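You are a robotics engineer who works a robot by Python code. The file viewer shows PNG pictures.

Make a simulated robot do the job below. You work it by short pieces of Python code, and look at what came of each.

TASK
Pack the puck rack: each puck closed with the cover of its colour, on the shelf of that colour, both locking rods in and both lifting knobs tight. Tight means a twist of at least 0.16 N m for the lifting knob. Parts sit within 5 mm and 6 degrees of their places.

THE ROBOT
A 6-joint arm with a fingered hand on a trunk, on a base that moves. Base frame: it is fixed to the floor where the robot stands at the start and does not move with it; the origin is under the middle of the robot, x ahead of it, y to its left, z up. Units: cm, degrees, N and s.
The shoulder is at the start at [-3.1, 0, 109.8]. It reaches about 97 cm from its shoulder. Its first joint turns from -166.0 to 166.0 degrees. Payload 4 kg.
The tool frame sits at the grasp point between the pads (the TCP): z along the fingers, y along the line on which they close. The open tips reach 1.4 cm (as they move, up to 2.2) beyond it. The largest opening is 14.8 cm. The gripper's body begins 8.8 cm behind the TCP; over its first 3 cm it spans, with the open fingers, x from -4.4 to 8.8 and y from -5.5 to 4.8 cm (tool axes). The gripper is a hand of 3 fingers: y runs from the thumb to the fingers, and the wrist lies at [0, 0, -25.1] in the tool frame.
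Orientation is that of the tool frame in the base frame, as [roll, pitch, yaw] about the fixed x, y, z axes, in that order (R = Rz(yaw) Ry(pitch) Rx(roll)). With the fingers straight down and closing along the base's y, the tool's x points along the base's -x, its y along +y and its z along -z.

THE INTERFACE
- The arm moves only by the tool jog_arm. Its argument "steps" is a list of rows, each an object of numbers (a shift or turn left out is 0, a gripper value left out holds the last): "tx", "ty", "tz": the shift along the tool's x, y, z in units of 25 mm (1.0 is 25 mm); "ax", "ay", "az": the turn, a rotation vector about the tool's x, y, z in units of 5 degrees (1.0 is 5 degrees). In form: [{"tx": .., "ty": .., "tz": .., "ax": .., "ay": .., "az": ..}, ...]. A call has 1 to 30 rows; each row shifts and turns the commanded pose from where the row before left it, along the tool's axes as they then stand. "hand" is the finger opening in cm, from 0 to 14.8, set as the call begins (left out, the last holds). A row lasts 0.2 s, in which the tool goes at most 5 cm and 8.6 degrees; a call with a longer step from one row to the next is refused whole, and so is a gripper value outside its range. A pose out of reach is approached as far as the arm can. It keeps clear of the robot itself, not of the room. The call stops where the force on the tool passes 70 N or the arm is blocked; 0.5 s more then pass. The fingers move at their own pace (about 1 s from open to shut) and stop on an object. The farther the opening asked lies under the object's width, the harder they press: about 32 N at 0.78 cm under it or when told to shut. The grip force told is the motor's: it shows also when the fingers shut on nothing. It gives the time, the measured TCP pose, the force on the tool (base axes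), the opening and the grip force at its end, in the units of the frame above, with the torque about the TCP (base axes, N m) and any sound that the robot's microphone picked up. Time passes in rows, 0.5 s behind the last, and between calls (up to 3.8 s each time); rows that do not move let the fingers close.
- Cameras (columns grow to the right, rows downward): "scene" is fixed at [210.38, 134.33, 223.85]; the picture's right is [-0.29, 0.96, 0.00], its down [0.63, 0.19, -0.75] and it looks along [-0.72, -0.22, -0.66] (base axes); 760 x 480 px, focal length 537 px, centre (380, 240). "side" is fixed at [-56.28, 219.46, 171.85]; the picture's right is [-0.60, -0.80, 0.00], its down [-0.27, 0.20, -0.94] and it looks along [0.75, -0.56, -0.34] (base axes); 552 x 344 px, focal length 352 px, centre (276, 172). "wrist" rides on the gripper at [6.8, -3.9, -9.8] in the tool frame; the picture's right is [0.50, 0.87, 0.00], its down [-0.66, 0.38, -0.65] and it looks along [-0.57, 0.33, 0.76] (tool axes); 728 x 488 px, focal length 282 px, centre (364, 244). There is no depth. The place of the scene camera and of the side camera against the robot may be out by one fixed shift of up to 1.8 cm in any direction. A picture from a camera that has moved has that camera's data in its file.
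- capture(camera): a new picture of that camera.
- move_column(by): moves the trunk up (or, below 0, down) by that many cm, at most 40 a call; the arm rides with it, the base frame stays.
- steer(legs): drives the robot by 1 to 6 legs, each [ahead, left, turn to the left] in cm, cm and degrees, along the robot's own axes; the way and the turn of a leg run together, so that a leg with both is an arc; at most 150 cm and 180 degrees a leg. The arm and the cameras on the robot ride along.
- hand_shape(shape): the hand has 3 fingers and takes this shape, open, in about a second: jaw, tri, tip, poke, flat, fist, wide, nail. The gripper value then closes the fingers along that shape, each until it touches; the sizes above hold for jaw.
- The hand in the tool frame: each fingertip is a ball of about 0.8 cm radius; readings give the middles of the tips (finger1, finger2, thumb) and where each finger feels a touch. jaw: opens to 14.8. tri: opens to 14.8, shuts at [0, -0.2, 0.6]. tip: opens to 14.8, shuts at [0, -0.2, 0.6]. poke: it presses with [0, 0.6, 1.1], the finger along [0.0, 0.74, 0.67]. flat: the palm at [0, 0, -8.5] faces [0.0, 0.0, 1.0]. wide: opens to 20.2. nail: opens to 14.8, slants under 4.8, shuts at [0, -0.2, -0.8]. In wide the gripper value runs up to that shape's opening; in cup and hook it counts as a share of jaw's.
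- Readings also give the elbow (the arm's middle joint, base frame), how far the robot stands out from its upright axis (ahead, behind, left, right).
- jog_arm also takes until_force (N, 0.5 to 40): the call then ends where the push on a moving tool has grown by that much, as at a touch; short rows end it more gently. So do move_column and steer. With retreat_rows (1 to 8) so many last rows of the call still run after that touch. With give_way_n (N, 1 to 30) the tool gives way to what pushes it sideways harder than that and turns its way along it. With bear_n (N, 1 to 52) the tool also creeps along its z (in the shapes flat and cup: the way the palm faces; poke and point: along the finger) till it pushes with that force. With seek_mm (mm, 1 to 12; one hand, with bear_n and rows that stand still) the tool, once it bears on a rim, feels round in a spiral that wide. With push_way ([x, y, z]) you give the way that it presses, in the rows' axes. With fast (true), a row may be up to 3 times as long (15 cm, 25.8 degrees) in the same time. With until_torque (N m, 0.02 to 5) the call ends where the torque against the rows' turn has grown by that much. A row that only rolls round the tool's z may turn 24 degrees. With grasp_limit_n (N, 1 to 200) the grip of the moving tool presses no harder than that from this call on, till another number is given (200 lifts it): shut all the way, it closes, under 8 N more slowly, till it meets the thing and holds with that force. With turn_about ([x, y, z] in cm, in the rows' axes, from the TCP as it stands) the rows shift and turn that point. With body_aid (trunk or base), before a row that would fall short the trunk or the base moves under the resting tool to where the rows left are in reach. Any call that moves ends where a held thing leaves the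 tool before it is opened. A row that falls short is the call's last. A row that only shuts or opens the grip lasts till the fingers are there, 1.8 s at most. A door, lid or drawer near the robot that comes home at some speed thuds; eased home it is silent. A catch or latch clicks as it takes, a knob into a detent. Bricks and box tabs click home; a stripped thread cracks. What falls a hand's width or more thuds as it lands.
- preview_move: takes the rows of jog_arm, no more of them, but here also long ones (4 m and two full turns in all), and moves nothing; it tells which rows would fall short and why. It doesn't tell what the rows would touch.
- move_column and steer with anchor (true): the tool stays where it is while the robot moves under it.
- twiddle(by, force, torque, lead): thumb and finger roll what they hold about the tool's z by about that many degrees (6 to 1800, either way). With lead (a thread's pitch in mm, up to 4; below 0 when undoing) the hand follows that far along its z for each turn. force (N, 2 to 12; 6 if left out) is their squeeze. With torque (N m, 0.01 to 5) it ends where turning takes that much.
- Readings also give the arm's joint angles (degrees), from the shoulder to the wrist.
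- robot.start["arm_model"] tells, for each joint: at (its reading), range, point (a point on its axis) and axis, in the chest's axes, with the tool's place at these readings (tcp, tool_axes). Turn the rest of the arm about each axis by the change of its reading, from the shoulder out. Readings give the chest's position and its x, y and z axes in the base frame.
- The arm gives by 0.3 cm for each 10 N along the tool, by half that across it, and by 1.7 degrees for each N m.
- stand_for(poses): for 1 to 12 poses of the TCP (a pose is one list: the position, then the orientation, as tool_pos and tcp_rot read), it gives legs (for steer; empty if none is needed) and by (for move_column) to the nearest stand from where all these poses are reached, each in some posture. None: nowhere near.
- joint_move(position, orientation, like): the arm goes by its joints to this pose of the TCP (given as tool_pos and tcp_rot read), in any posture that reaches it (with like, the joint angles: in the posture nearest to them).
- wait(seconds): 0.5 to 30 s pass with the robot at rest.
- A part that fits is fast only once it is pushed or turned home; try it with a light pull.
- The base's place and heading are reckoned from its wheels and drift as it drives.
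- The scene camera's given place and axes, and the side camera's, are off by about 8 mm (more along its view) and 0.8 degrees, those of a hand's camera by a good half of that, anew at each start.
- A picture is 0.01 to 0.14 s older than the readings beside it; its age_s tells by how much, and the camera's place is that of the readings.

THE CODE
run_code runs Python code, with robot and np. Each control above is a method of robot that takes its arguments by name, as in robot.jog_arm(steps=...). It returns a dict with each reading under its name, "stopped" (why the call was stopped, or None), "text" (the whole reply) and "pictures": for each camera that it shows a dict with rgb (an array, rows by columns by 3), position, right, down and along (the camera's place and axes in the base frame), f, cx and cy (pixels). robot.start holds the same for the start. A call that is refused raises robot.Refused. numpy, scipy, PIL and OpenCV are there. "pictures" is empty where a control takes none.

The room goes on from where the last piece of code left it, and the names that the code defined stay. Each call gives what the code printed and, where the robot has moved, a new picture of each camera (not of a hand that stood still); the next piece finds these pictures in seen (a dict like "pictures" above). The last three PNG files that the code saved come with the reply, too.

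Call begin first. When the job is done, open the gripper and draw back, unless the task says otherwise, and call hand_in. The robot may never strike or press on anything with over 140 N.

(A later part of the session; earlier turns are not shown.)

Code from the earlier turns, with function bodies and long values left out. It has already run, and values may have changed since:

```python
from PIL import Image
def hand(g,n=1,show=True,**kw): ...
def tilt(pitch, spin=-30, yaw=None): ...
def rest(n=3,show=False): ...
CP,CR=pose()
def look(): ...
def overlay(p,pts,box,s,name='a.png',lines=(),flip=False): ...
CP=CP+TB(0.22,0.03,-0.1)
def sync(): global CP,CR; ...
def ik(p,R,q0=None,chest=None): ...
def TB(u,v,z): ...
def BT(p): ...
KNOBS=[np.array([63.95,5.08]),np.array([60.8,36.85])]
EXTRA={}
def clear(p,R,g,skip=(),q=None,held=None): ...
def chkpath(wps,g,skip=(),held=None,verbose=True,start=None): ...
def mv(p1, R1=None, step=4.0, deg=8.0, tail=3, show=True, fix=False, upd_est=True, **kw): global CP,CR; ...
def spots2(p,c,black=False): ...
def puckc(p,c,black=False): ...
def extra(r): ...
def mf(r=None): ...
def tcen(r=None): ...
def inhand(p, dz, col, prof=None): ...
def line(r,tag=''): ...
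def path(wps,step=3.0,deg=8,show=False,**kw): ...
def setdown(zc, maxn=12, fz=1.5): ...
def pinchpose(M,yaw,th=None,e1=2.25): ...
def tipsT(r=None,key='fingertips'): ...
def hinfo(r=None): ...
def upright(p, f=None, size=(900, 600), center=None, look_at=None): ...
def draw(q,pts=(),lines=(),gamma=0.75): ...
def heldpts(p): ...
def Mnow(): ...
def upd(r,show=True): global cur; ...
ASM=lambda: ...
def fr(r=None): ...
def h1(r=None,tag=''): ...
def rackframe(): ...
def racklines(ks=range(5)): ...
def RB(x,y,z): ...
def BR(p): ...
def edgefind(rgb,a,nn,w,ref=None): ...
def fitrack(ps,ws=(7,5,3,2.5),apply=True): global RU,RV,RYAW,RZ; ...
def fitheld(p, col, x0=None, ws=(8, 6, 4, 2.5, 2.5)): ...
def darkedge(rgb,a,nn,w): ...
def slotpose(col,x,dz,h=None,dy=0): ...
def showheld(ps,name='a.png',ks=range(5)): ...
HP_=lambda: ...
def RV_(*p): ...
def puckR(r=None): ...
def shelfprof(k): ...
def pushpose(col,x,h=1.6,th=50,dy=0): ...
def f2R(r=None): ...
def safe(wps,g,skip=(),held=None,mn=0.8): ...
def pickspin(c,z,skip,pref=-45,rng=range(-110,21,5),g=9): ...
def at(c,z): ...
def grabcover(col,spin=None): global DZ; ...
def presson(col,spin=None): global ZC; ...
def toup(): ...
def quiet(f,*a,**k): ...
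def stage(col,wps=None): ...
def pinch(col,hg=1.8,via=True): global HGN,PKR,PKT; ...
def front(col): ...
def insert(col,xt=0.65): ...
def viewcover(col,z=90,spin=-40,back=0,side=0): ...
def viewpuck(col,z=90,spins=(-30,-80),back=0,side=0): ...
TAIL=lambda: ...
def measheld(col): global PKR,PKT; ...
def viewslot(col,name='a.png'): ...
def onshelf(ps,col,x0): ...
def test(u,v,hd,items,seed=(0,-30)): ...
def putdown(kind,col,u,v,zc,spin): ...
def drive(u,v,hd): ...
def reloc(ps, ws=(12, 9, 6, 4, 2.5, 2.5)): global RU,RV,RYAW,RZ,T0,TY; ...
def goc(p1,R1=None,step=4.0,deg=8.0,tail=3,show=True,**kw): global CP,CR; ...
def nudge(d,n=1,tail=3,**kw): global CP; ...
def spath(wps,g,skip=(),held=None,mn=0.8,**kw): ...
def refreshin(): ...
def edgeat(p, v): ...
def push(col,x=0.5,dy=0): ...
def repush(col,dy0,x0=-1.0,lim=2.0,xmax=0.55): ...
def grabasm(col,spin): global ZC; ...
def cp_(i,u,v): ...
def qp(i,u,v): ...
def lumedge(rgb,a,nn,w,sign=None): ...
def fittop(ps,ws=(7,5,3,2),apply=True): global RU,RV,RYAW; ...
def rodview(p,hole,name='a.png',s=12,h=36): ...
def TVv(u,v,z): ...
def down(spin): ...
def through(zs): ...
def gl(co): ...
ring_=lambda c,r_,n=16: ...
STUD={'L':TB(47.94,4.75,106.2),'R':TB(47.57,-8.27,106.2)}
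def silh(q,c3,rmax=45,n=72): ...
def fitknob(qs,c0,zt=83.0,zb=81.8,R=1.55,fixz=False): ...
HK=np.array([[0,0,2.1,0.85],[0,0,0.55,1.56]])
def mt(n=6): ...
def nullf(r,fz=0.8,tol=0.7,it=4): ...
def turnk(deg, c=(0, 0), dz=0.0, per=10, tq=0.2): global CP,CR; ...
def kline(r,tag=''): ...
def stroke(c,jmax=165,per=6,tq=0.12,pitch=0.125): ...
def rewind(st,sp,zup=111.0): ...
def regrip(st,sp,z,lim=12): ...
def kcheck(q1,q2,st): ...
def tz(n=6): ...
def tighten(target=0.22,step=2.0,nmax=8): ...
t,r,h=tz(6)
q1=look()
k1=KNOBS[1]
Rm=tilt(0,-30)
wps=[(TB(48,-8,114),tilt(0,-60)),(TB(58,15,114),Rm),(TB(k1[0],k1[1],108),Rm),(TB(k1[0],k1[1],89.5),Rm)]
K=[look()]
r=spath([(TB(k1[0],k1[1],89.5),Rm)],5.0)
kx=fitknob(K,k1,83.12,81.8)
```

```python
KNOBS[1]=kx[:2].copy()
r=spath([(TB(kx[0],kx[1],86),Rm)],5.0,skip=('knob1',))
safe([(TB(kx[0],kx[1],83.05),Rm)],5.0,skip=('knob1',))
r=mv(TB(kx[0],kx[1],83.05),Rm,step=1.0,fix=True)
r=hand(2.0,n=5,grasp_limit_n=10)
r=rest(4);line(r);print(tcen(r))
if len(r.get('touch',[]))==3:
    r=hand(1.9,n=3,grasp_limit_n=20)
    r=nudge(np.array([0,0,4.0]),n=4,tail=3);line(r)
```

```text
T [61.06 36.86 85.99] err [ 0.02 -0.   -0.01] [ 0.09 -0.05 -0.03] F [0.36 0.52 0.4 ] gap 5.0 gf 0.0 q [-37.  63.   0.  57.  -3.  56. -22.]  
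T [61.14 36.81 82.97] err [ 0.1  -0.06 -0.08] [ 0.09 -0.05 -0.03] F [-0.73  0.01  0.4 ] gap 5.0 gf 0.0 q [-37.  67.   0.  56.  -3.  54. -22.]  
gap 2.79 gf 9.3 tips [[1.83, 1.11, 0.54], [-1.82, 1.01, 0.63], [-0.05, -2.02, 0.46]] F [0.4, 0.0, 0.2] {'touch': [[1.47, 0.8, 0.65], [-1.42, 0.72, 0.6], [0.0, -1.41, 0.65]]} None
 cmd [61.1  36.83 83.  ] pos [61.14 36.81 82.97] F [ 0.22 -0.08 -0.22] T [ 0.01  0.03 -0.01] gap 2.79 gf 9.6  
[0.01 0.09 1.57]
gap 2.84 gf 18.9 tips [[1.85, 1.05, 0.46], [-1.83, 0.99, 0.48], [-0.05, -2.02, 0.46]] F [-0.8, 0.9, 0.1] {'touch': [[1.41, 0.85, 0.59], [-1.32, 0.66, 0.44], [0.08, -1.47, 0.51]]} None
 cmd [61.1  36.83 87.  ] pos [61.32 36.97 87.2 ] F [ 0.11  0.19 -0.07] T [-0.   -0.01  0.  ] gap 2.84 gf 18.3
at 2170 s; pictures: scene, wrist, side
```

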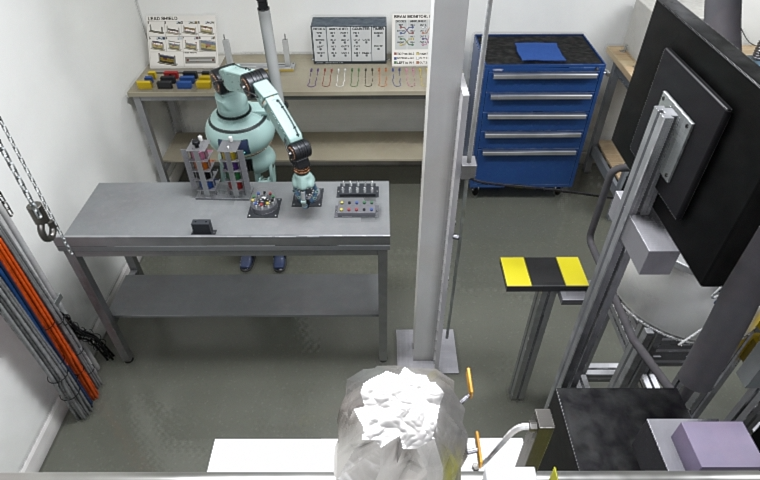

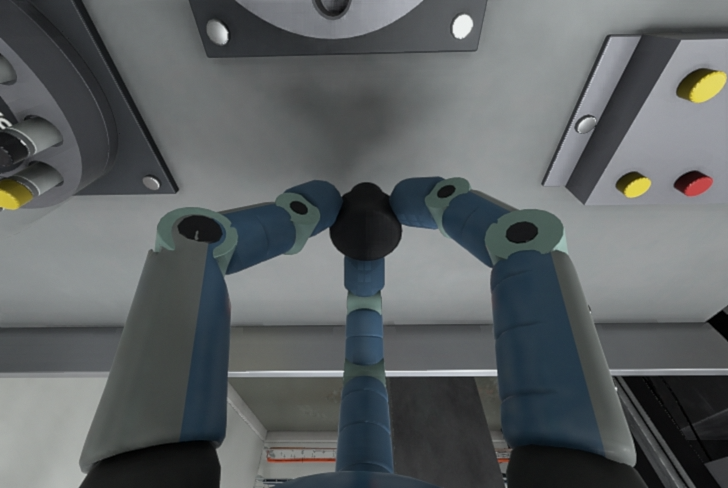

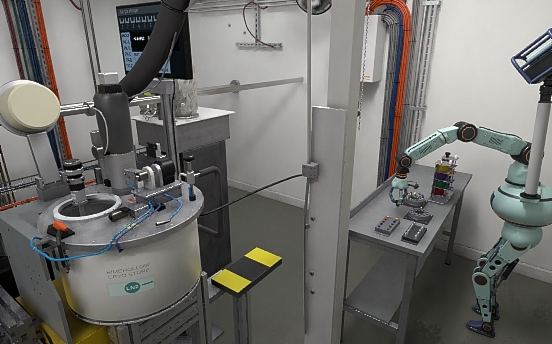

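```python
rest();sync()
KNOBS[1]=np.array([150.,-72.])
STUD['L']=TB(47.92,4.72,106.2);st=STUD['L']
wps=[(TB(61,36.8,108),Rm),(TB(57,18,113),tilt(0,-15)),(np.array([st[0],st[1],113]),tilt(0,-5)),(np.array([st[0],st[1],110.8]),tilt(0,-5))]
r=spath(wps,3.0,held=HK)
ims=[]
for sp in (-5,85):
    r=spath([(wps[-1][0],tilt(0,sp))],3.0,held=HK,show=False)
    r=mv(wps[-1][0],tilt(0,sp),fix=True);line(r)
    p=look();kp=np.array(r['tool_pos'])
    ims.append(overlay(p,ring_(st,0.4,10)+ring_(st-[0,0,1.13],0.4,10)+ring_(kp+[0,0,-2.87],0.85)+ring_(kp+[0,0,0.12],1.56,24),(326,155,406,265),8,None))
Image.fromarray(np.hstack(ims)).save('a.png')
tc=np.mean([tcen(rest()) for i in range(6)],0);print(tc)
```

```text
T [ 47.68   4.66 110.74] err [-0.24 -0.06 -0.06] [ 0.12  0.19 -0.13] F [ 0.39 -0.43 -0.7 ] gap 2.84 gf 20.3 q [-11.   6.   0. 115.  -1.  55. -74.]  {'touch': [[1.39, 0.65, 0.53], [-1.26, 0.76, 0.51], [-0.05, -1.49, 0.5]]}
T [ 47.95   4.79 110.51] err [ 0.03  0.07 -0.29] [ 0.12  0.19 -0.13] F [-0.32 -0.01  0.5 ] gap 2.84 gf 20.1 q [-12.   6.   0. 114.  -1.  55. -73.]  {'touch': [[1.4, 0.71, 0.59], [-1.24, 0.74, 0.52], [0.07, -1.52, 0.55]]}
T [ 47.97   4.71 110.81] err [ 0.05 -0.01  0.01] [ 0.12  0.19 -0.13] F [ 0.7  -0.11 -0.7 ] gap 2.84 gf 20.1 q [-11.   6.   0. 114.  -1.  55. -74.]  {'touch': [[1.43, 0.75, 0.58], [-1.37, 0.83, 0.48], [-0.02, -1.56, 0.54]]}
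 cmd [ 47.95   4.72 110.81] pos [ 47.97   4.71 110.81] F [ 0.23 -0.14 -0.52] T [-0.01 -0.04 -0.01] gap 2.84 gf 20.1  
T [ 47.86   4.66 110.8 ] err [-0.06 -0.06  0.  ] [-0.02 -0.2  -0.13] F [ 0.21  0.35 -0.9 ] gap 2.79 gf 15.1 q [ -12.    6.    0.  115.   -1.   55. -163.]  {'touch': [[1.4, 0.7, 0.59], [-1.36, 0.67, 0.61], [0.0, -1.44, 0.59]]}
T [ 47.87   4.66 110.8 ] err [-0.05 -0.06  0.  ] [-0.02 -0.2  -0.13] F [-0.6   0.08  0.7 ] gap 2.78 gf 14.7 q [ -12.    6.    0.  115.   -1.   55. -163.]  {'touch': [[1.42, 0.66, 0.53], [-1.28, 0.8, 0.61], [-0.05, -1.39, 0.59]]}
 cmd [ 47.89   4.68 110.8 ] pos [ 47.87   4.66 110.8 ] F [ 0.22 -0.23 -0.14] T [-0.01  0.    0.  ] gap 2.78 gf 14.7  
[0.04 0.05 1.54]
at 2188 s; pictures: scene, wrist, side, a.png
```

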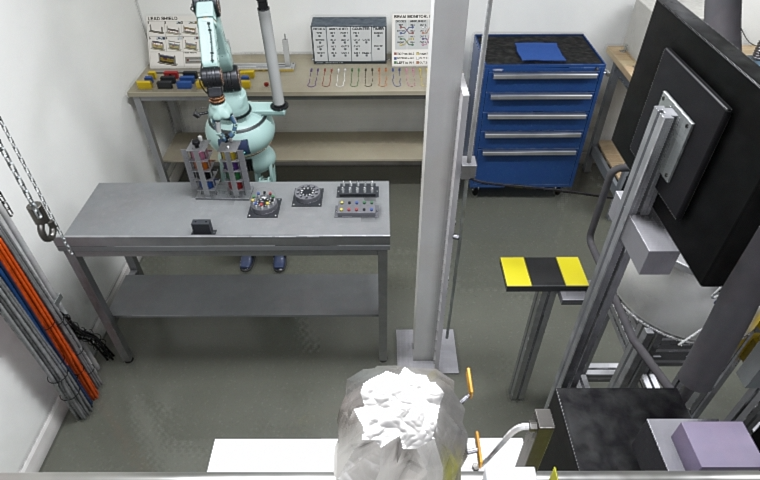

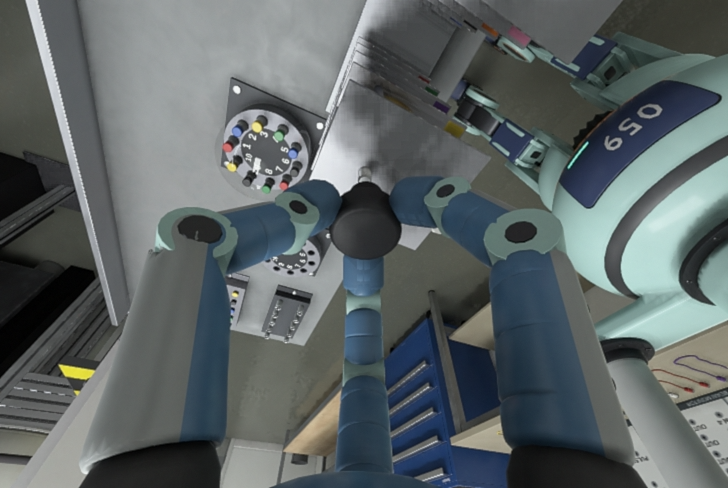

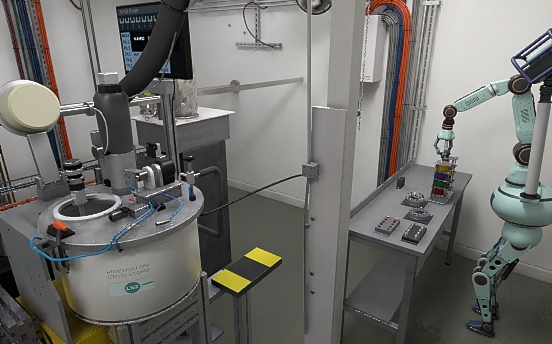

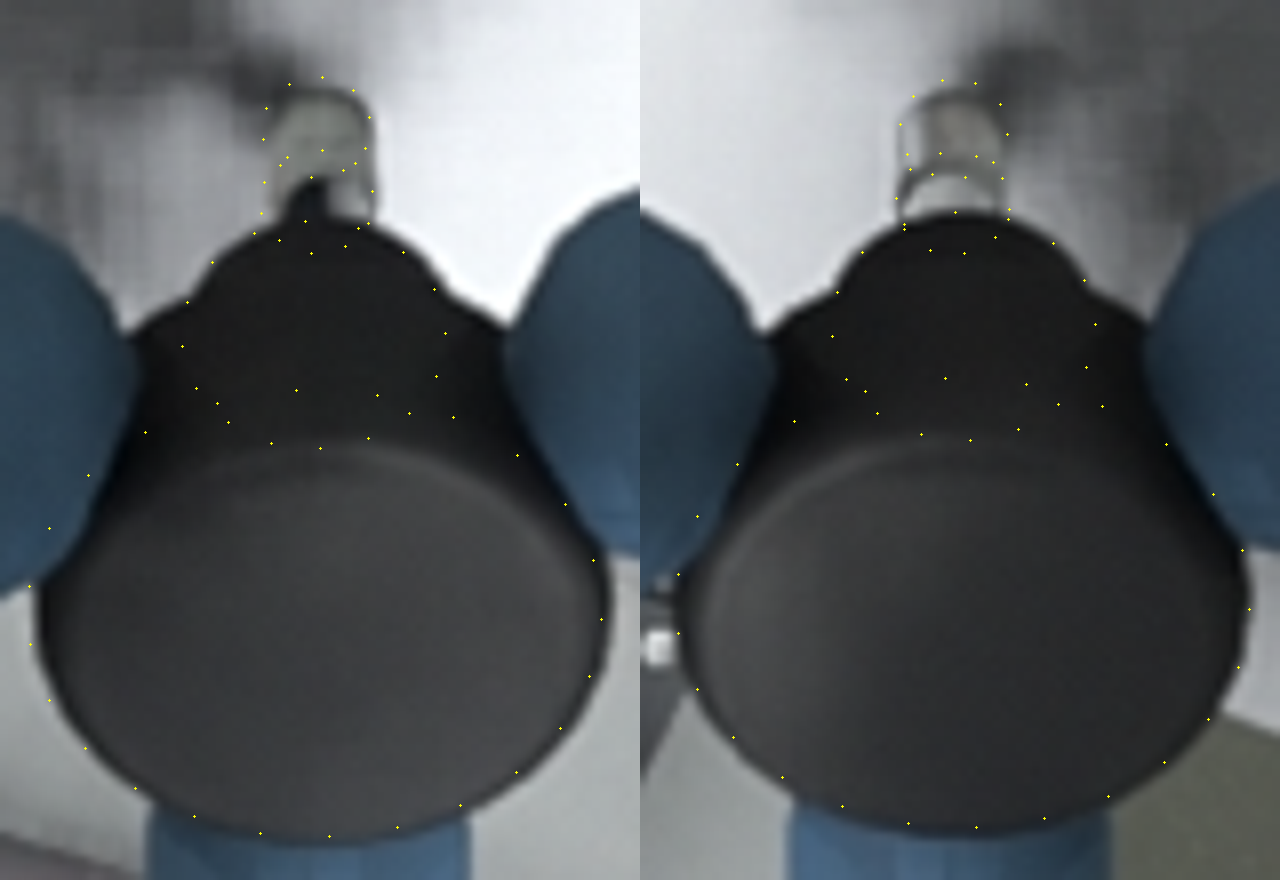

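```python
F0=np.mean([mf(rest(4)) for i in range(4)],0);print(F0)
r=nudge(CR@np.array([-0.03-0.06,-0.05+0.035,0])+[0,0,-1.35],n=3,tail=4);kline(r)
for i in range(16):
    f=mf(r)-F0;fl=np.hypot(f[0],f[1])
    if fl>0.8:
        dd=min(0.1,0.04*fl+0.02)*f[:2]/fl;r=nudge(TVv(dd[0],dd[1],0),n=1,tail=5);kline(r,'side')
    elif f[2]<2.0 and CP[2]>108.25:
        r=nudge(TVv(0,0,-0.15),n=1,tail=5);kline(r,'down')
    else: break
```

```text
[-0.01  0.12 -0.23]
 J7 -163 cmd [ 47.91   4.77 109.45] pos [ 48.08   4.75 109.39] dF [ 0.  -0.2  0.1] Tz -0.02 gap 2.8 gf 13.6  
down J7 -163 cmd [ 47.91   4.77 109.3 ] pos [ 47.96   4.72 109.28] dF [-0.1  0.1 -0.1] Tz 0.05 gap 2.8 gf 14.1  
down J7 -163 cmd [ 47.91   4.77 109.15] pos [ 48.01   4.57 109.18] dF [-0.1 -0.5  0.2] Tz -0.02 gap 2.84 gf 14.4  
down J7 -163 cmd [ 47.91   4.77 109.  ] pos [ 47.87   4.69 109.09] dF [-0.2  0.1 -0.1] Tz -0.01 gap 2.84 gf 13.9  
down J7 -163 cmd [ 47.91   4.77 108.85] pos [ 47.9    4.92 108.85] dF [ 0.6 -0.5  0.3] Tz 0.0 gap 2.84 gf 13.5  
down J7 -163 cmd [ 47.91   4.77 108.7 ] pos [ 47.92   4.78 108.75] dF [ 0.2 -0.2  0. ] Tz 0.01 gap 2.84 gf 14.2  
down J7 -163 cmd [ 47.91   4.77 108.55] pos [ 48.07   4.65 108.35] dF [-0.1 -1.2 -1.5] Tz -0.01 gap 2.84 gf 20.1  
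side J7 -163 cmd [ 47.9    4.7  108.55] pos [ 48.06   4.64 108.33] dF [ 2.5 -0.6 -0.2] Tz -0.03 gap 2.85 gf 20.0  
side J7 -163 cmd [ 48.     4.68 108.55] pos [ 48.07   4.64 108.33] dF [0.8 0.  0.1] Tz 0.0 gap 2.83 gf 19.8  
side J7 -163 cmd [ 48.06   4.68 108.55] pos [ 48.11   4.62 108.35] dF [-1.9  2.2 -2.2] Tz -0.03 gap 2.77 gf 20.3  
side J7 -163 cmd [ 47.99   4.76 108.55] pos [ 47.98   4.77 108.49] dF [ 0.   0.2 -0.9] Tz 0.03 gap 2.78 gf 19.6  
down J7 -163 cmd [ 47.99   4.76 108.4 ] pos [ 48.     4.68 108.43] dF [ 0.  -0.2  0.5] Tz 0.03 gap 2.77 gf 19.6  
down J7 -163 cmd [ 47.99   4.76 108.25] pos [ 47.97   4.72 108.42] dF [ 1.2 -1.3  4.8] Tz 0.01 gap 2.8 gf 20.2  
side J7 -163 cmd [ 48.05   4.69 108.25] pos [ 48.01   4.71 108.41] dF [-0.7  0.1  5.5] Tz -0.03 gap 2.82 gf 20.0
at 2214 s; pictures: scene, wrist, side
```

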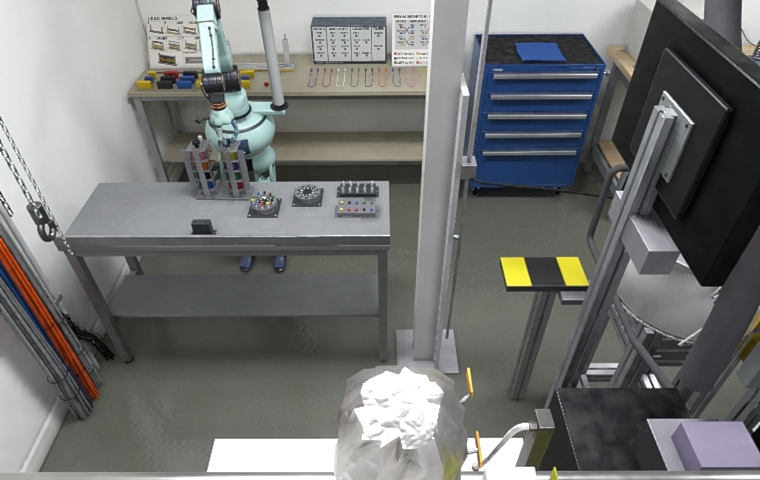

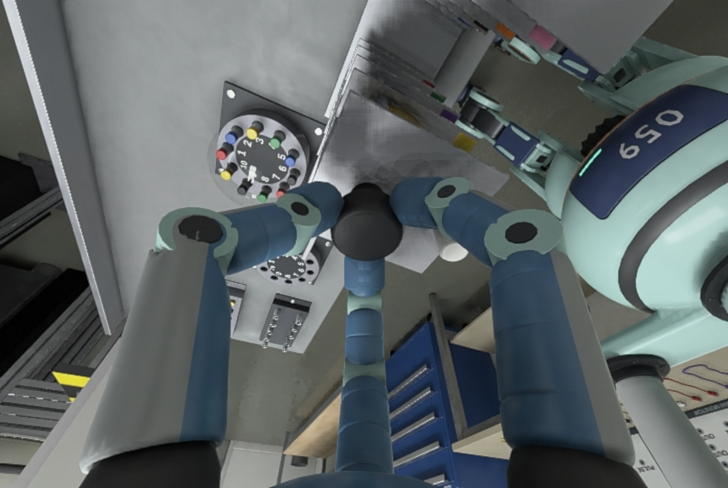

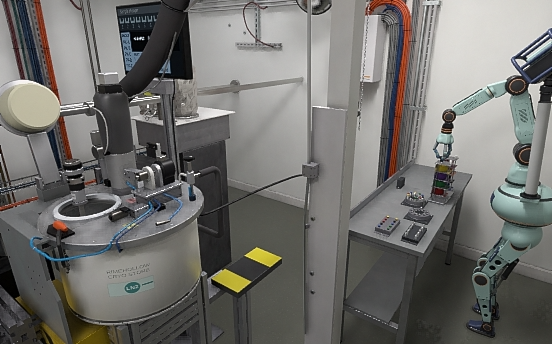

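```python
r=nudge(TVv(-0.02,0,0.1),n=1,tail=4);kline(r)
r=hand(1.9,n=3,grasp_limit_n=14)
r,ok=stroke(0.5*tc[:2]);print(ok)
if ok:
    STUD['L']=TB(47.94,4.73,106.2)
    q1,q2=rewind(STUD['L'],85);kk=kcheck(q1,q2,STUD['L'])
```

```text
J7 -163 cmd [ 48.03   4.69 108.35] pos [ 48.01   4.71 108.42] dF [ 0.  -0.4  2.9] Tz 0.01 gap 2.82 gf 20.0  
gap 2.88 gf 14.0 tips [[1.84, 1.07, 0.59], [-1.78, 0.99, 0.56], [0.0, -2.06, 0.47]] F [-0.3, -0.3, 3.4] {'touch': [[1.37, 0.86, 0.61], [-1.5, 0.84, 0.49], [0.0, -1.42, 0.51]]} None
turn J7 -127 cmd [ 48.04   4.67 108.34] pos [ 47.91   4.63 108.5 ] dF [-0.  -0.   2.7] Tz 0.04 gap 2.81 gf 14.3  
turn J7 -91 cmd [ 47.96   4.65 108.39] pos [ 47.9    4.6  108.62] dF [-0.2  2.   0.5] Tz 0.03 gap 2.88 gf 13.9  
turn J7 -55 cmd [ 47.95   4.74 108.43] pos [ 47.89   4.64 108.63] dF [-1.1 -0.7  0.1] Tz 0.04 gap 2.78 gf 13.8  
turn J7 -19 cmd [ 47.93   4.74 108.42] pos [ 47.88   4.62 108.41] dF [-0.4  0.1 -0.3] Tz 0.04 gap 2.72 gf 13.8  
turn J7 17 cmd [ 47.91   4.75 108.41] pos [ 47.93   4.73 108.48] dF [-4.3 -0.8  0.1] Tz 0.04 gap 2.81 gf 13.9  
turn J7 53 cmd [ 47.71   4.73 108.34] pos [ 47.9    4.81 108.46] dF [2.4 0.1 0. ] Tz 0.06 gap 2.79 gf 13.8  
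turn J7 89 cmd [ 47.85   4.83 108.27] pos [ 47.91   4.84 108.41] dF [ 0.8 -2.   2.8] Tz 0.05 gap 2.79 gf 14.0  
turn J7 125 cmd [ 47.93   4.76 108.36] pos [ 47.88   4.85 108.41] dF [-0.   1.9  0.4] Tz 0.03 gap 2.74 gf 14.5  
turn J7 161 cmd [ 47.95   4.83 108.33] pos [ 47.89   4.83 108.4 ] dF [ 2.5 -0.1 -1.2] Tz 0.01 gap 2.78 gf 14.8  
True
T [ 48.09   4.77 111.11] err [0.15 0.04 0.11] [ 0.4  -0.03  0.17] F [-0.8  -0.59  0.1 ] gap 4.01 gf 0.1 q [ -11.    6.    0.  114.   -1.   56. -164.]  
knob [ 47.87   4.8    1.58 108.38 107.02] med 0.017
top [ 42.73  -1.65 105.09  -1.49] n 76 med 0.22
at 2267 s; pictures: scene, wrist, side, a.png
```

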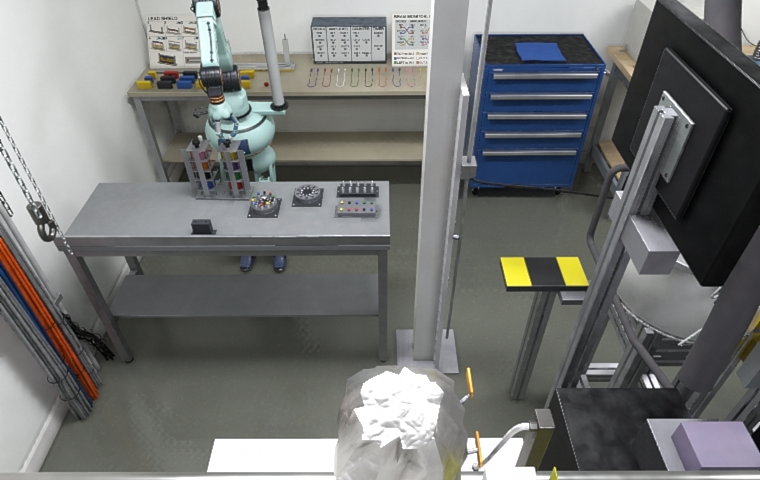

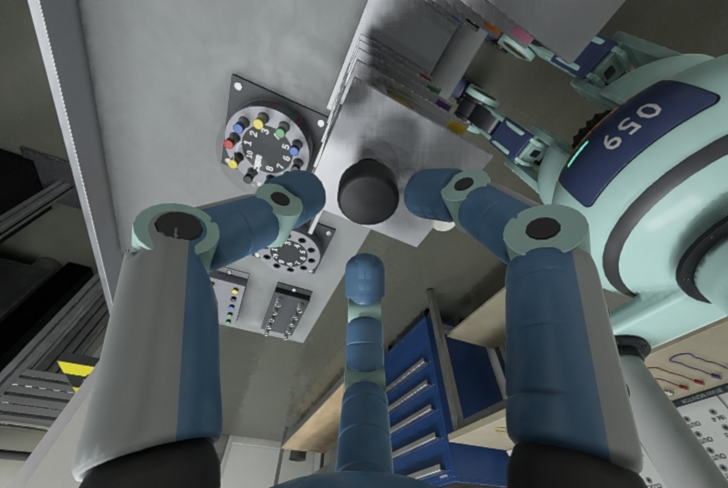

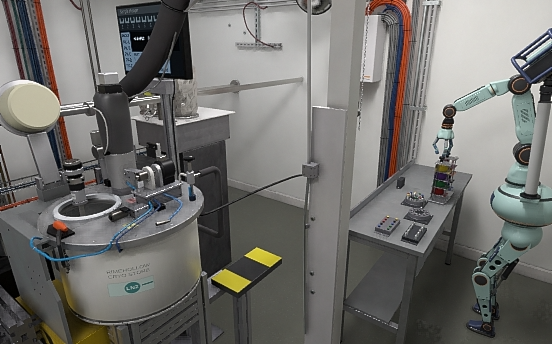

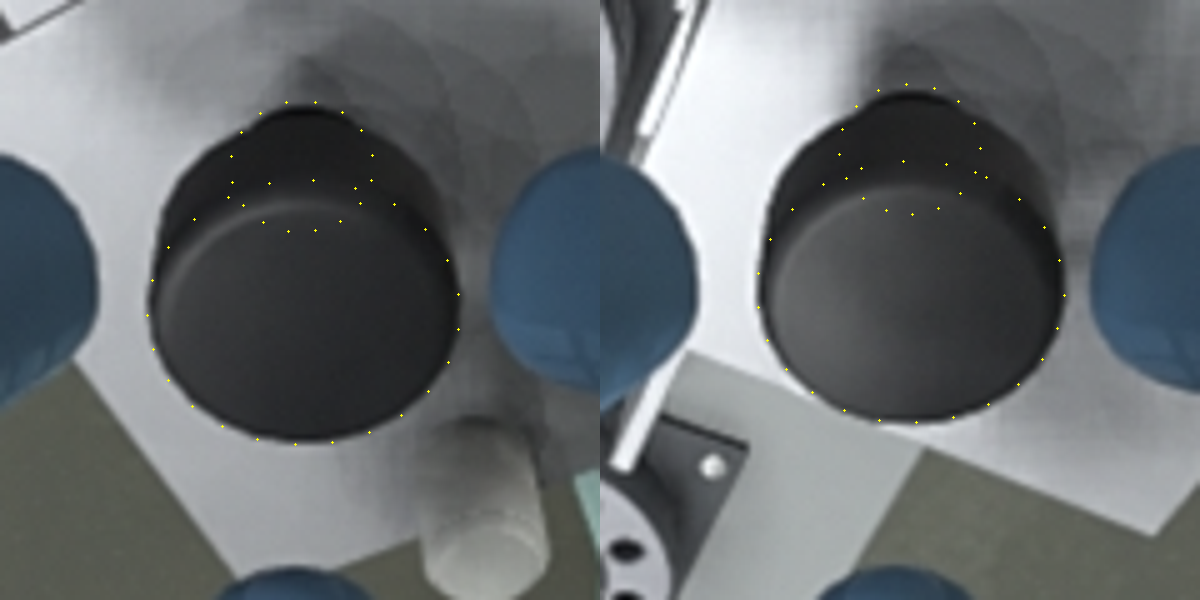

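```python
STUD['L']=TB(47.92,4.75,106.2)
for z in (108.35,108.25):
    tc=regrip(STUD['L'],85,z,lim=14)
    r,ok=stroke(0.5*tc[:2]);print(ok)
    if not ok: break
    q1,q2=rewind(STUD['L'],85);kk=kcheck(q1,q2,STUD['L'])
```

```text
T [ 47.88   4.81 108.36] err [-0.04  0.06  0.01] [-0.19  0.12  0.07] F [-0.45  0.24  0.5 ] gap 4.01 gf 0.0 q [ -12.    8.    0.  116.   -2.   51. -163.]  
gap 2.79 gf 9.4 tips [[1.77, 1.1, 0.44], [-1.67, 0.95, 0.49], [0.06, -2.04, 0.58]] F [-0.3, 0.2, -0.9] {'touch': [[1.41, 0.81, 0.65], [-1.27, 0.79, 0.62], [-0.01, -1.6, 0.58]]} None
grip J7 -163 cmd [ 47.9    4.79 108.36] pos [ 47.9    4.84 108.32] dF [-0.   0.6  0.1] Tz 0.02 gap 2.79 gf 9.7  
tc [ 0.06 -0.02  1.58]
turn J7 -127 cmd [ 47.92   4.78 108.34] pos [ 47.89   4.89 108.29] dF [ 0.1 -1.6  0.1] Tz 0.02 gap 2.77 gf 13.7  
turn J7 -91 cmd [ 47.92   4.67 108.27] pos [ 47.94   4.76 108.38] dF [2.2 0.1 0.2] Tz 0.01 gap 2.76 gf 13.8  
turn J7 -55 cmd [ 48.03   4.67 108.22] pos [ 48.     4.76 108.36] dF [-0.1 -2.2  0.3] Tz 0.05 gap 2.76 gf 14.0  
turn J7 -19 cmd [ 47.95   4.55 108.15] pos [ 47.89   4.6  108.3 ] dF [0.5 2.4 2.9] Tz 0.02 gap 2.74 gf 14.6  
turn J7 17 cmd [ 47.96   4.62 108.22] pos [ 47.9    4.62 108.32] dF [-0.9 -0.5  0.6] Tz 0.03 gap 2.8 gf 9.8  
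turn J7 53 cmd [ 47.94   4.62 108.21] pos [ 47.82   4.63 108.32] dF [-0.2 -0.3  3. ] Tz 0.05 gap 2.86 gf 13.9  
turn J7 89 cmd [ 47.92   4.63 108.29] pos [ 47.86   4.66 108.3 ] dF [-1.2 -0.2  0.1] Tz 0.04 gap 2.79 gf 10.2  
turn J7 125 cmd [ 47.91   4.64 108.27] pos [ 47.86   4.71 108.3 ] dF [-1.6 -0.2  0. ] Tz 0.04 gap 2.8 gf 14.5  
turn J7 161 cmd [ 47.83   4.65 108.19] pos [ 47.81   4.59 108.54] dF [-0.   1.   0.4] Tz 0.01 gap 2.77 gf 9.7  
True
T [ 47.88   4.76 110.92] err [-0.04  0.01 -0.08] [-0.   -0.   -0.03] F [0.12 0.07 0.3 ] gap 3.97 gf 0.0 q [ -12.    6.    0.  114.   -1.   55. -163.]  
knob [ 47.96   4.67   1.56 108.43 107.12] med 0.024
top [ 42.82  -1.72 105.17  -1.48] n 90 med 0.45
T [ 47.82   4.68 108.3 ] err [-0.1  -0.07  0.05] [-0.1   0.01 -0.03] F [-0.52 -0.68  0.5 ] gap 3.97 gf 0.0 q [ -12.    8.    0.  117.   -1.   51. -163.]  
gap 2.88 gf 10.1 tips [[1.79, 1.12, 0.45], [-1.82, 1.0, 0.51], [0.02, -2.05, 0.5]] F [-0.5, 1.1, 1.1] {'touch': [[1.42, 0.82, 0.54], [-1.26, 0.72, 0.53], [0.01, -1.62, 0.63]]} None
grip J7 -163 cmd [ 47.86   4.71 108.28] pos [ 47.84   4.69 108.26] dF [0.2 0.2 0.2] Tz -0.01 gap 2.87 gf 9.2  
tc [ 0.07 -0.06  1.6 ]
turn J7 -128 cmd [ 47.89   4.72 108.27] pos [ 47.94   4.81 108.02] dF [ 0.7 -0.4  2. ] Tz 0.04 gap 2.79 gf 10.0  
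turn J7 -92 cmd [ 47.92   4.71 108.25] pos [ 47.98   4.75 108.  ] dF [-1.1  0.1  0.9] Tz 0.02 gap 2.83 gf 14.4  
turn J7 -55 cmd [ 47.93   4.68 108.24] pos [ 48.04   4.67 108.12] dF [-3.1 -0.6  2.5] Tz 0.08 gap 2.81 gf 14.3  
turn J7 -20 cmd [ 47.83   4.63 108.3 ] pos [ 47.86   4.65 108.28] dF [-0.   1.7  0.1] Tz 0.03 gap 2.81 gf 12.1  
turn J7 17 cmd [ 47.81   4.61 108.23] pos [ 47.83   4.68 108.26] dF [-0.4  0.1  0.4] Tz -0.01 gap 2.73 gf 14.1  
turn J7 53 cmd [ 47.78   4.6  108.22] pos [ 47.91   4.69 108.05] dF [0.8 0.8 2.8] Tz 0.03 gap 2.78 gf 14.1  
turn J7 89 cmd [ 47.78   4.64 108.29] pos [ 47.9    4.65 108.19] dF [-0.7  0.6 -0.3] Tz 0.03 gap 2.72 gf 13.7  
turn J7 125 cmd [ 47.76   4.66 108.27] pos [ 47.85   4.66 108.16] dF [-0.9  0.2 -3. ] Tz 0.01 gap 2.71 gf 13.7  
turn J7 161 cmd [ 47.79   4.71 108.09] pos [ 47.91   4.77 108.1 ] dF [2.6 0.3 2.6] Tz 0.03 gap 2.79 gf 13.7  
True
T [ 48.     4.73 110.98] err [ 0.08 -0.02 -0.02] [ 0.1  -0.01  0.17] F [-0.15 -0.16 -0.3 ] gap 4.17 gf 0.1 q [ -12.    6.    0.  114.   -1.   55. -164.]  
knob [ 47.89   4.81   1.59 108.07 106.71] med 0.028
top [ 42.73  -1.69 105.08  -1.88] n 74 med 0.37
at 2369 s; pictures: scene, wrist, side, a.png
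```

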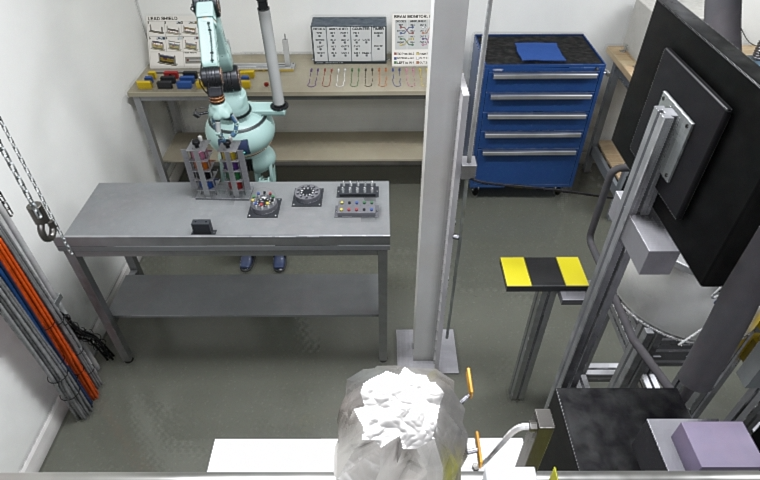

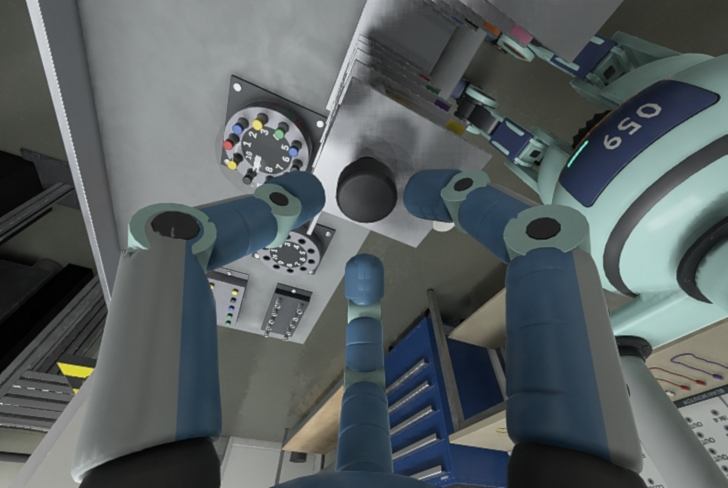

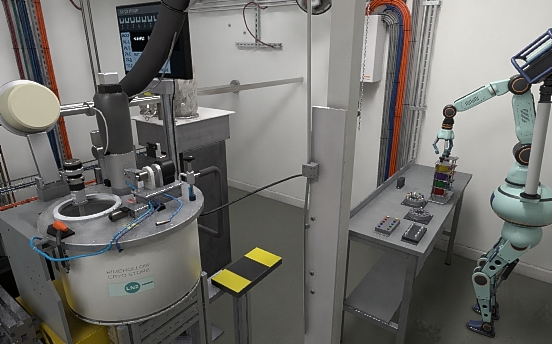

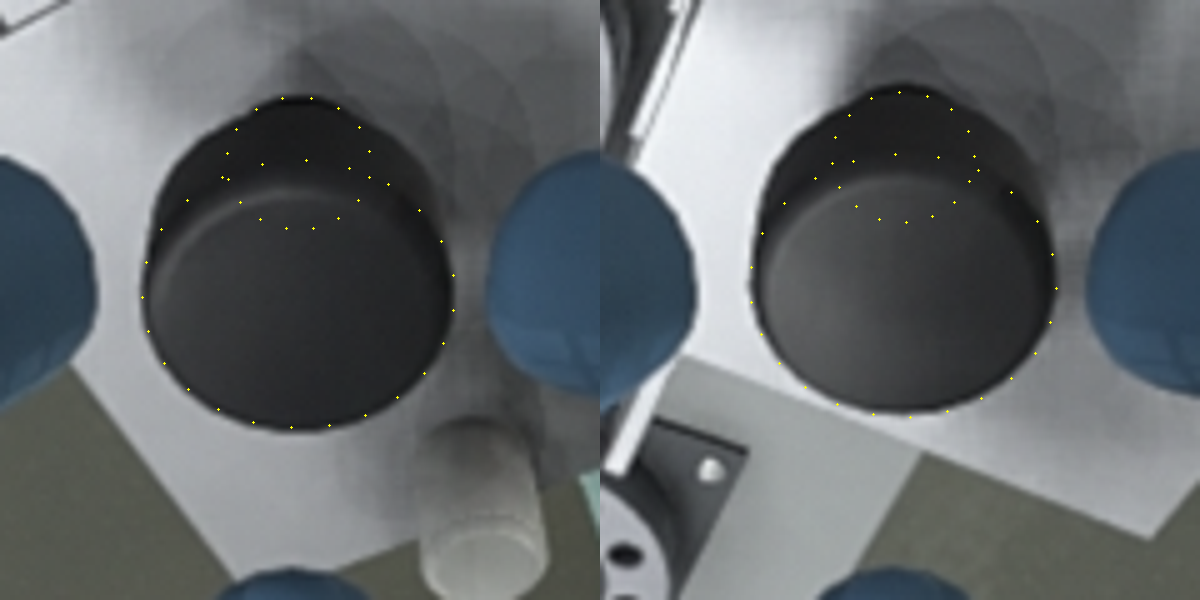

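```python
for z in (108.15,108.08):
    tc=regrip(STUD['L'],85,z,lim=14)
    r,ok=stroke(0.5*tc[:2]);print(ok)
    if not ok: break
    q1,q2=rewind(STUD['L'],85);kk=kcheck(q1,q2,STUD['L'])
if not ok:
    rest();sync();t,r,h=tz();print('T',round(t,3),h);kline(r)
```

```text
T [ 47.93   4.78 108.15] err [0.01 0.03 0.  ] [ 0.1  -0.01  0.17] F [ 1.11  0.92 -0.5 ] gap 4.17 gf 0.0 q [ -12.    8.    0.  116.   -1.   51. -163.]  
gap 3.05 gf 11.0 tips [[1.81, 1.05, 0.55], [-1.74, 1.04, 0.51], [0.05, -2.1, 0.48]] F [-1.4, 0.7, -0.2] {'touch': [[1.44, 0.83, 0.59], [-1.28, 0.78, 0.56], [0.08, -1.51, 0.49]]} None
grip J7 -163 cmd [ 47.99   4.8  108.1 ] pos [ 47.88   4.79 108.16] dF [1.4 0.3 0.2] Tz 0.0 gap 3.01 gf 13.7  
tc [0.09 0.02 1.54]
turn J7 -128 cmd [ 48.01   4.78 108.09] pos [ 48.04   4.74 108.07] dF [-0.8  1.4  0.4] Tz 0.03 gap 2.97 gf 14.0  
turn J7 -91 cmd [ 47.99   4.8  108.06] pos [ 48.09   4.67 108.13] dF [1.4 1.5 0.2] Tz 0.06 gap 2.97 gf 14.1  
turn J7 -55 cmd [ 48.03   4.83 108.03] pos [ 48.09   4.7  108.09] dF [-1.4 -3.2  0.6] Tz -0.01 gap 3.01 gf 13.9  
turn J7 -19 cmd [ 47.96   4.65 107.98] pos [ 47.94   4.59 108.07] dF [-0.5 -0.3  0. ] Tz 0.07 gap 3.01 gf 14.2  
turn J7 16 cmd [ 47.93   4.65 107.97] pos [ 48.04   4.63 108.11] dF [-0.3  0.2  0.6] Tz 0.04 gap 2.99 gf 13.6  
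turn J7 53 cmd [ 47.91   4.67 107.95] pos [ 48.02   4.65 108.07] dF [-0.4 -0.2  0.3] Tz -0.01 gap 3.05 gf 14.3  
turn J7 88 cmd [ 47.9    4.7  107.94] pos [ 47.84   4.64 107.99] dF [-3.2  0.4  2.8] Tz 0.04 gap 3.03 gf 14.6  
turn J7 125 cmd [ 47.76   4.73 108.  ] pos [ 47.89   4.7  108.01] dF [-0.2  0.9  0.2] Tz 0.0 gap 3.04 gf 14.2  
turn J7 161 cmd [ 47.78   4.75 107.99] pos [ 47.94   4.87 108.09] dF [0.4 0.1 0.7] Tz 0.03 gap 3.03 gf 14.1  
True
T [ 47.92   4.54 111.  ] err [ 0.   -0.21  0.  ] [ 0.08 -0.21 -0.13] F [ 0.46 -0.56  0.2 ] gap 4.07 gf 0.1 q [ -11.    6.    0.  114.   -1.   55. -164.]  
knob [ 47.92   4.66   1.55 108.31 107.01] med 0.015
top [ 42.72  -1.7  105.17  -1.34] n 95 med 0.25
T [ 47.87   4.87 108.26] err [-0.05  0.12  0.18] [-0.   -0.   -0.13] F [0.08 0.6  0.7 ] gap 4.07 gf 0.0 q [ -12.    8.    0.  117.   -1.   51. -163.]  
gap 2.74 gf 10.2 tips [[1.78, 1.05, 0.46], [-1.74, 1.01, 0.46], [0.01, -2.09, 0.58]] F [0.1, 0.5, -0.6] {'touch': [[1.27, 0.78, 0.66], [-1.15, 0.82, 0.56], [0.13, -1.59, 0.57]]} None
grip J7 -163 cmd [ 47.89   4.82 108.19] pos [ 47.89   4.87 108.24] dF [0.8 0.2 0.2] Tz 0.0 gap 2.71 gf 10.2  
tc [ 0.07 -0.04  1.52]
turn J7 -127 cmd [ 47.91   4.82 108.18] pos [ 47.89   4.82 108.23] dF [ 4.8  1.6 -0.2] Tz 0.07 gap 2.65 gf 13.9  
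turn J7 -91 cmd [ 48.14   4.87 108.11] pos [ 47.98   4.83 108.09] dF [ 1.  -2.5  1.2] Tz 0.03 gap 2.72 gf 14.4  
turn J7 -56 cmd [ 48.13   4.74 108.11] pos [ 48.06   4.57 108.09] dF [-0.2 -2.3  2.3] Tz 0.02 gap 2.67 gf 14.2  
turn J7 -20 cmd [ 48.04   4.6  108.14] pos [ 47.91   4.64 108.16] dF [-0.6  0.5  3. ] Tz 0.09 gap 2.68 gf 14.2  
t: 2441.6
tool_pos: [45.1, 18.39, 108.19]
tcp_rot: [-179.6, 0.1, 113.3]
wrist_force: [-1.0, -0.1, 0.1]
torque: [0.01, 0.0, 0.18]
finger_gap: 2.67
grip_force: 14.1
shape: jaw
fingertips: [[1.91, 0.96, 0.5], [-1.49, 1.23, 0.55], [0.03, -2.08, 0.47]]
touch: [[1.5, 0.73, 0.57], [-1.07, 0.92, 0.55], [0.04, -1.54, 0.54]]
joint angles: [-11.4, 8.3, 0.0, 116.3, -1.3, 51.3, 5.0]
elbow: [19.56, 4.58, 152.18]
joints allow a turn about the tool's z of: [160.0, -170.0]
trunk travel left (down, up): [-31.1, 0.6]
robot x, y, heading: [9.39, -0.14, 15.9]
stands out: [44.8, 26.0, 35.2, 26.0]
chest position: [5.72, -1.23, 116.57]
chest axes: [[0.9573, 0.2782, -0.0792], [-0.2791, 0.9603, -0.0001], [0.076, 0.0222, 0.9969]]
stopped in row 5: the torque grew by the amount asked; the commanded pose is now the measured one
turn J7 5 cmd [ 48.02   4.62 108.23] pos [ 47.92   4.64 108.19] dF [nan nan nan] Tz 0.18 gap 2.67 gf 14.1  stopped in row 5: the torque grew by the amount asked; the commanded pose is now the measured one
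False
T 0.255 []
 J7 5 cmd [ 47.94   4.67 108.19] pos [ 48.02   4.56 108.18] dF [1.1 1.6 1.3] Tz 0.24 gap 2.62 gf 14.3
at 2447 s; pictures: scene, wrist, side, a.png
```

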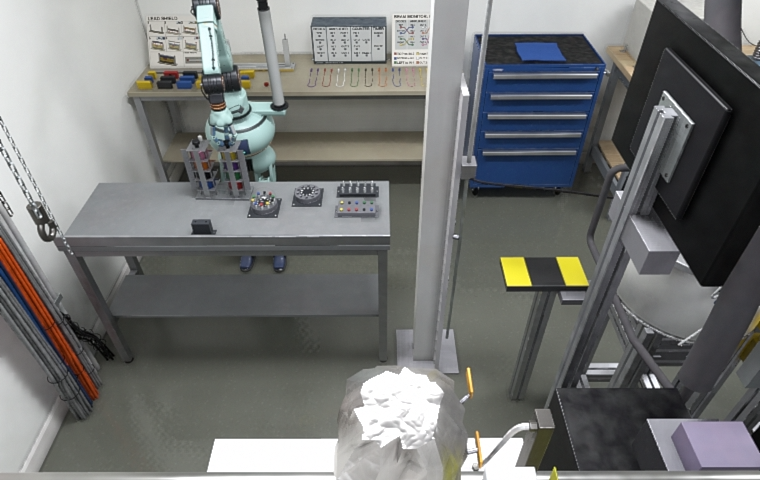

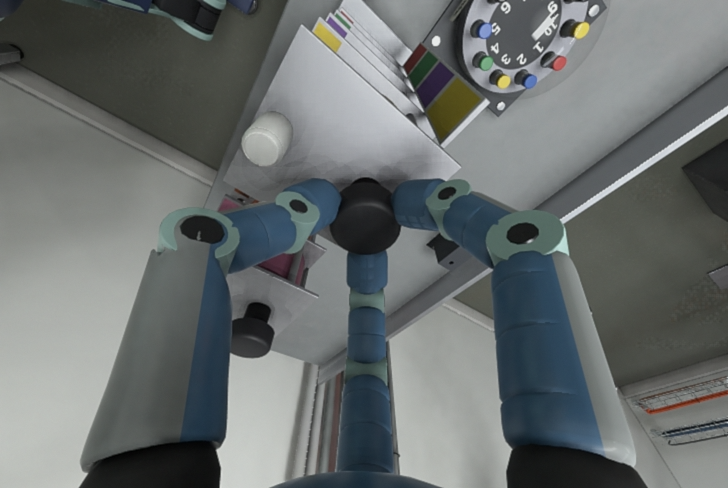

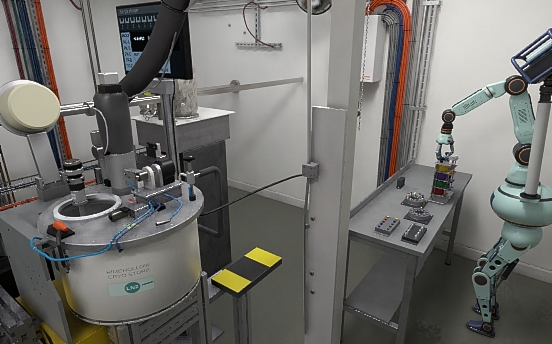

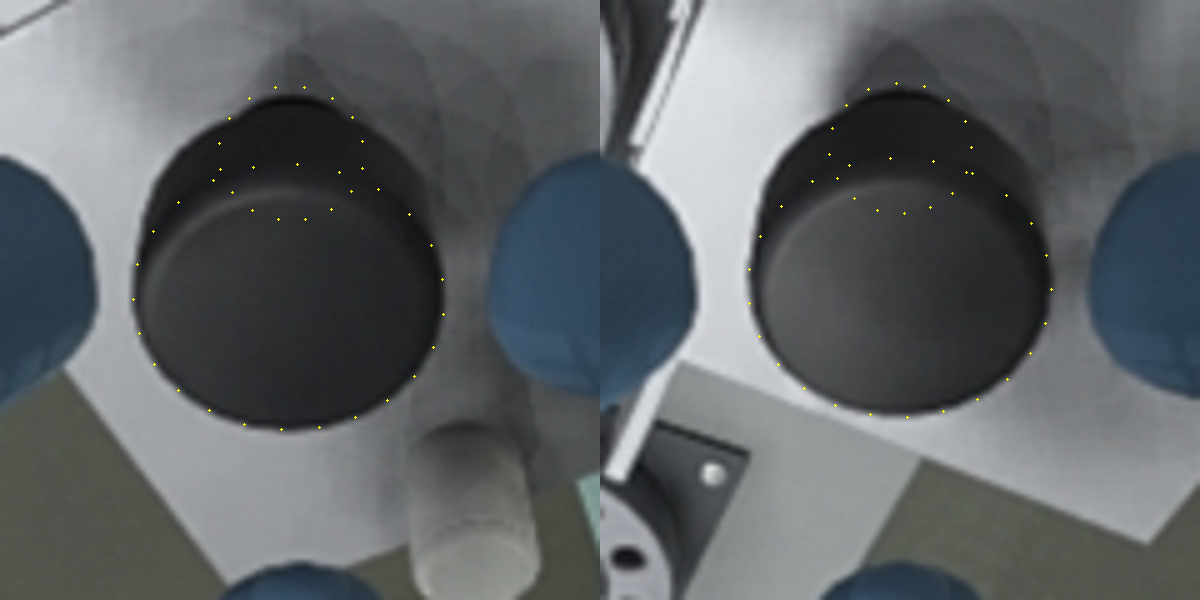

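```python
t,r,h=tz(8);print('T',round(t,3),h,r['touch'])
r=hand(4.0,n=4)
r=nudge(np.array([0,0,5.0]),n=4,tail=3);rest();sync()
t,r,h=tz(6);print('zero',round(t,3),h)
EXTRA['knobL']=(np.array([47.92,4.73]),1.6,105,108.2)
# candidate views: camera looks toward (30+spin) deg in the table frame, 41 deg off the vertical
for name,(u,v,z,sp) in dict(back=(64,-1.7,96,-210),left=(47,20,98,-120),right=(46,-22,96,60)).items():
    R_=tilt(0,sp);q_,e_=ik(TB(u,v,z),R_,np.array([0,30,0,90,0,50,-85-sp]))
    print(name,clear(TB(u,v,z),R_,8.0,q=q_),q_.round(0),e_)
```

```text
T 0.208 [] [[1.44, 0.77, 0.61], [-1.17, 0.71, 0.66], [0.04, -1.65, 0.56]]
gap 3.96 gf 0.0 tips [[2.4, 1.44, 0.61], [-2.48, 1.35, 0.67], [-0.07, -2.82, 0.55]] F [1.1, -0.4, 0.1] {} None
zero -0.01 []
back (6.36, 'shelf', 24) [ -2.  38.   0.  89.  -0.  48. 121.] 1.526067900161492e-08
left (1.14, 'rack', 24) [-31.  24.   0. 113.  -4.  39.  63.] 6.875634324787079e-13
right (0.81, 'rack', 24) [  24.   23.    0.  119.   -2.   33. -172.] 1.1071811750617517
at 2460 s; pictures: scene, wrist, side
```

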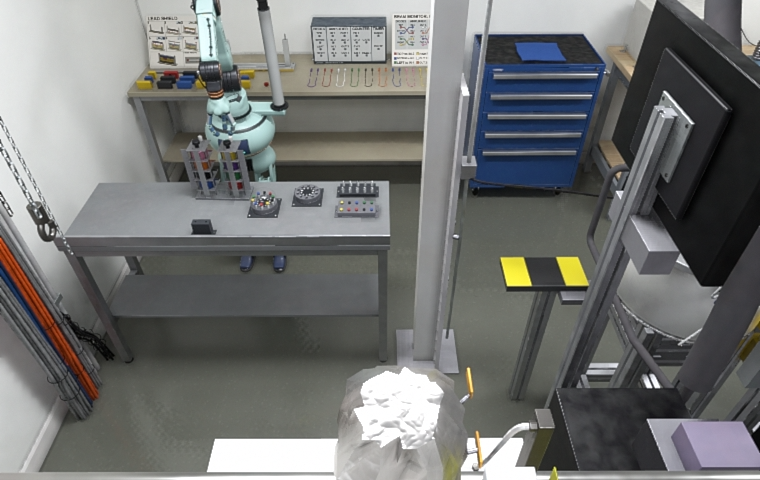

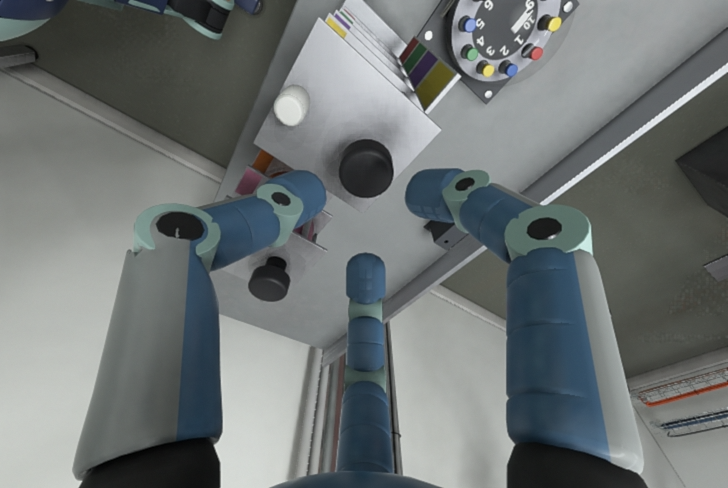

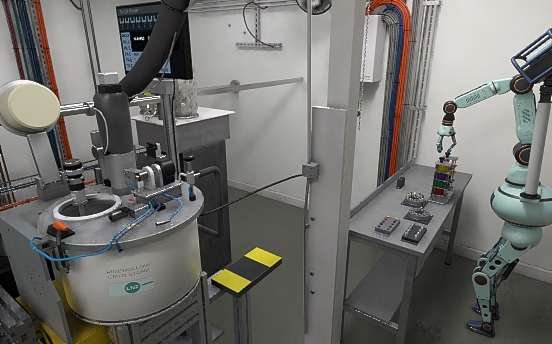

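```python
Rb=tilt(0,-210)
wps=[(TB(50,4,115),tilt(0,-100)),(TB(67,-1.7,115),tilt(0,-160)),(TB(67,-1.7,106),Rb)]
r=spath(wps,10.0,hand=10.0,mn=2.0);rest();V1=look()
r=spath([(TB(66,-1.7,96),Rb)],10.0,mn=2.0);rest();V2=look()
a=upright(V1,f=900,size=(900,800),look_at=RB(4,0,0)*[1,1,0]+[0,0,97]);b=upright(V2,f=750,size=(900,800),look_at=RB(4,0,0)*[1,1,0]+[0,0,91])
Image.fromarray(draw(a,gamma=0.7)).save('a.png');Image.fromarray(draw(b,gamma=0.7)).save('b.png')
```

```text
T [ 67.09  -1.62 106.18] err [0.09 0.08 0.18] [ 0.12 -0.19  0.27] F [ 0.1  -1.07  0.  ] gap 9.85 gf 0.2 q [ -2.  35.   0.  76.   0.  64. 121.]  
T [65.93 -1.67 95.75] err [-0.07  0.03 -0.25] [ 0.12 -0.19  0.37] F [ 1.   -0.51 -0.6 ] gap 9.85 gf 0.0 q [ -2.  41.   0.  84.   0.  50. 121.]
at 2469 s; pictures: scene, wrist, side, a.png, b.png
```

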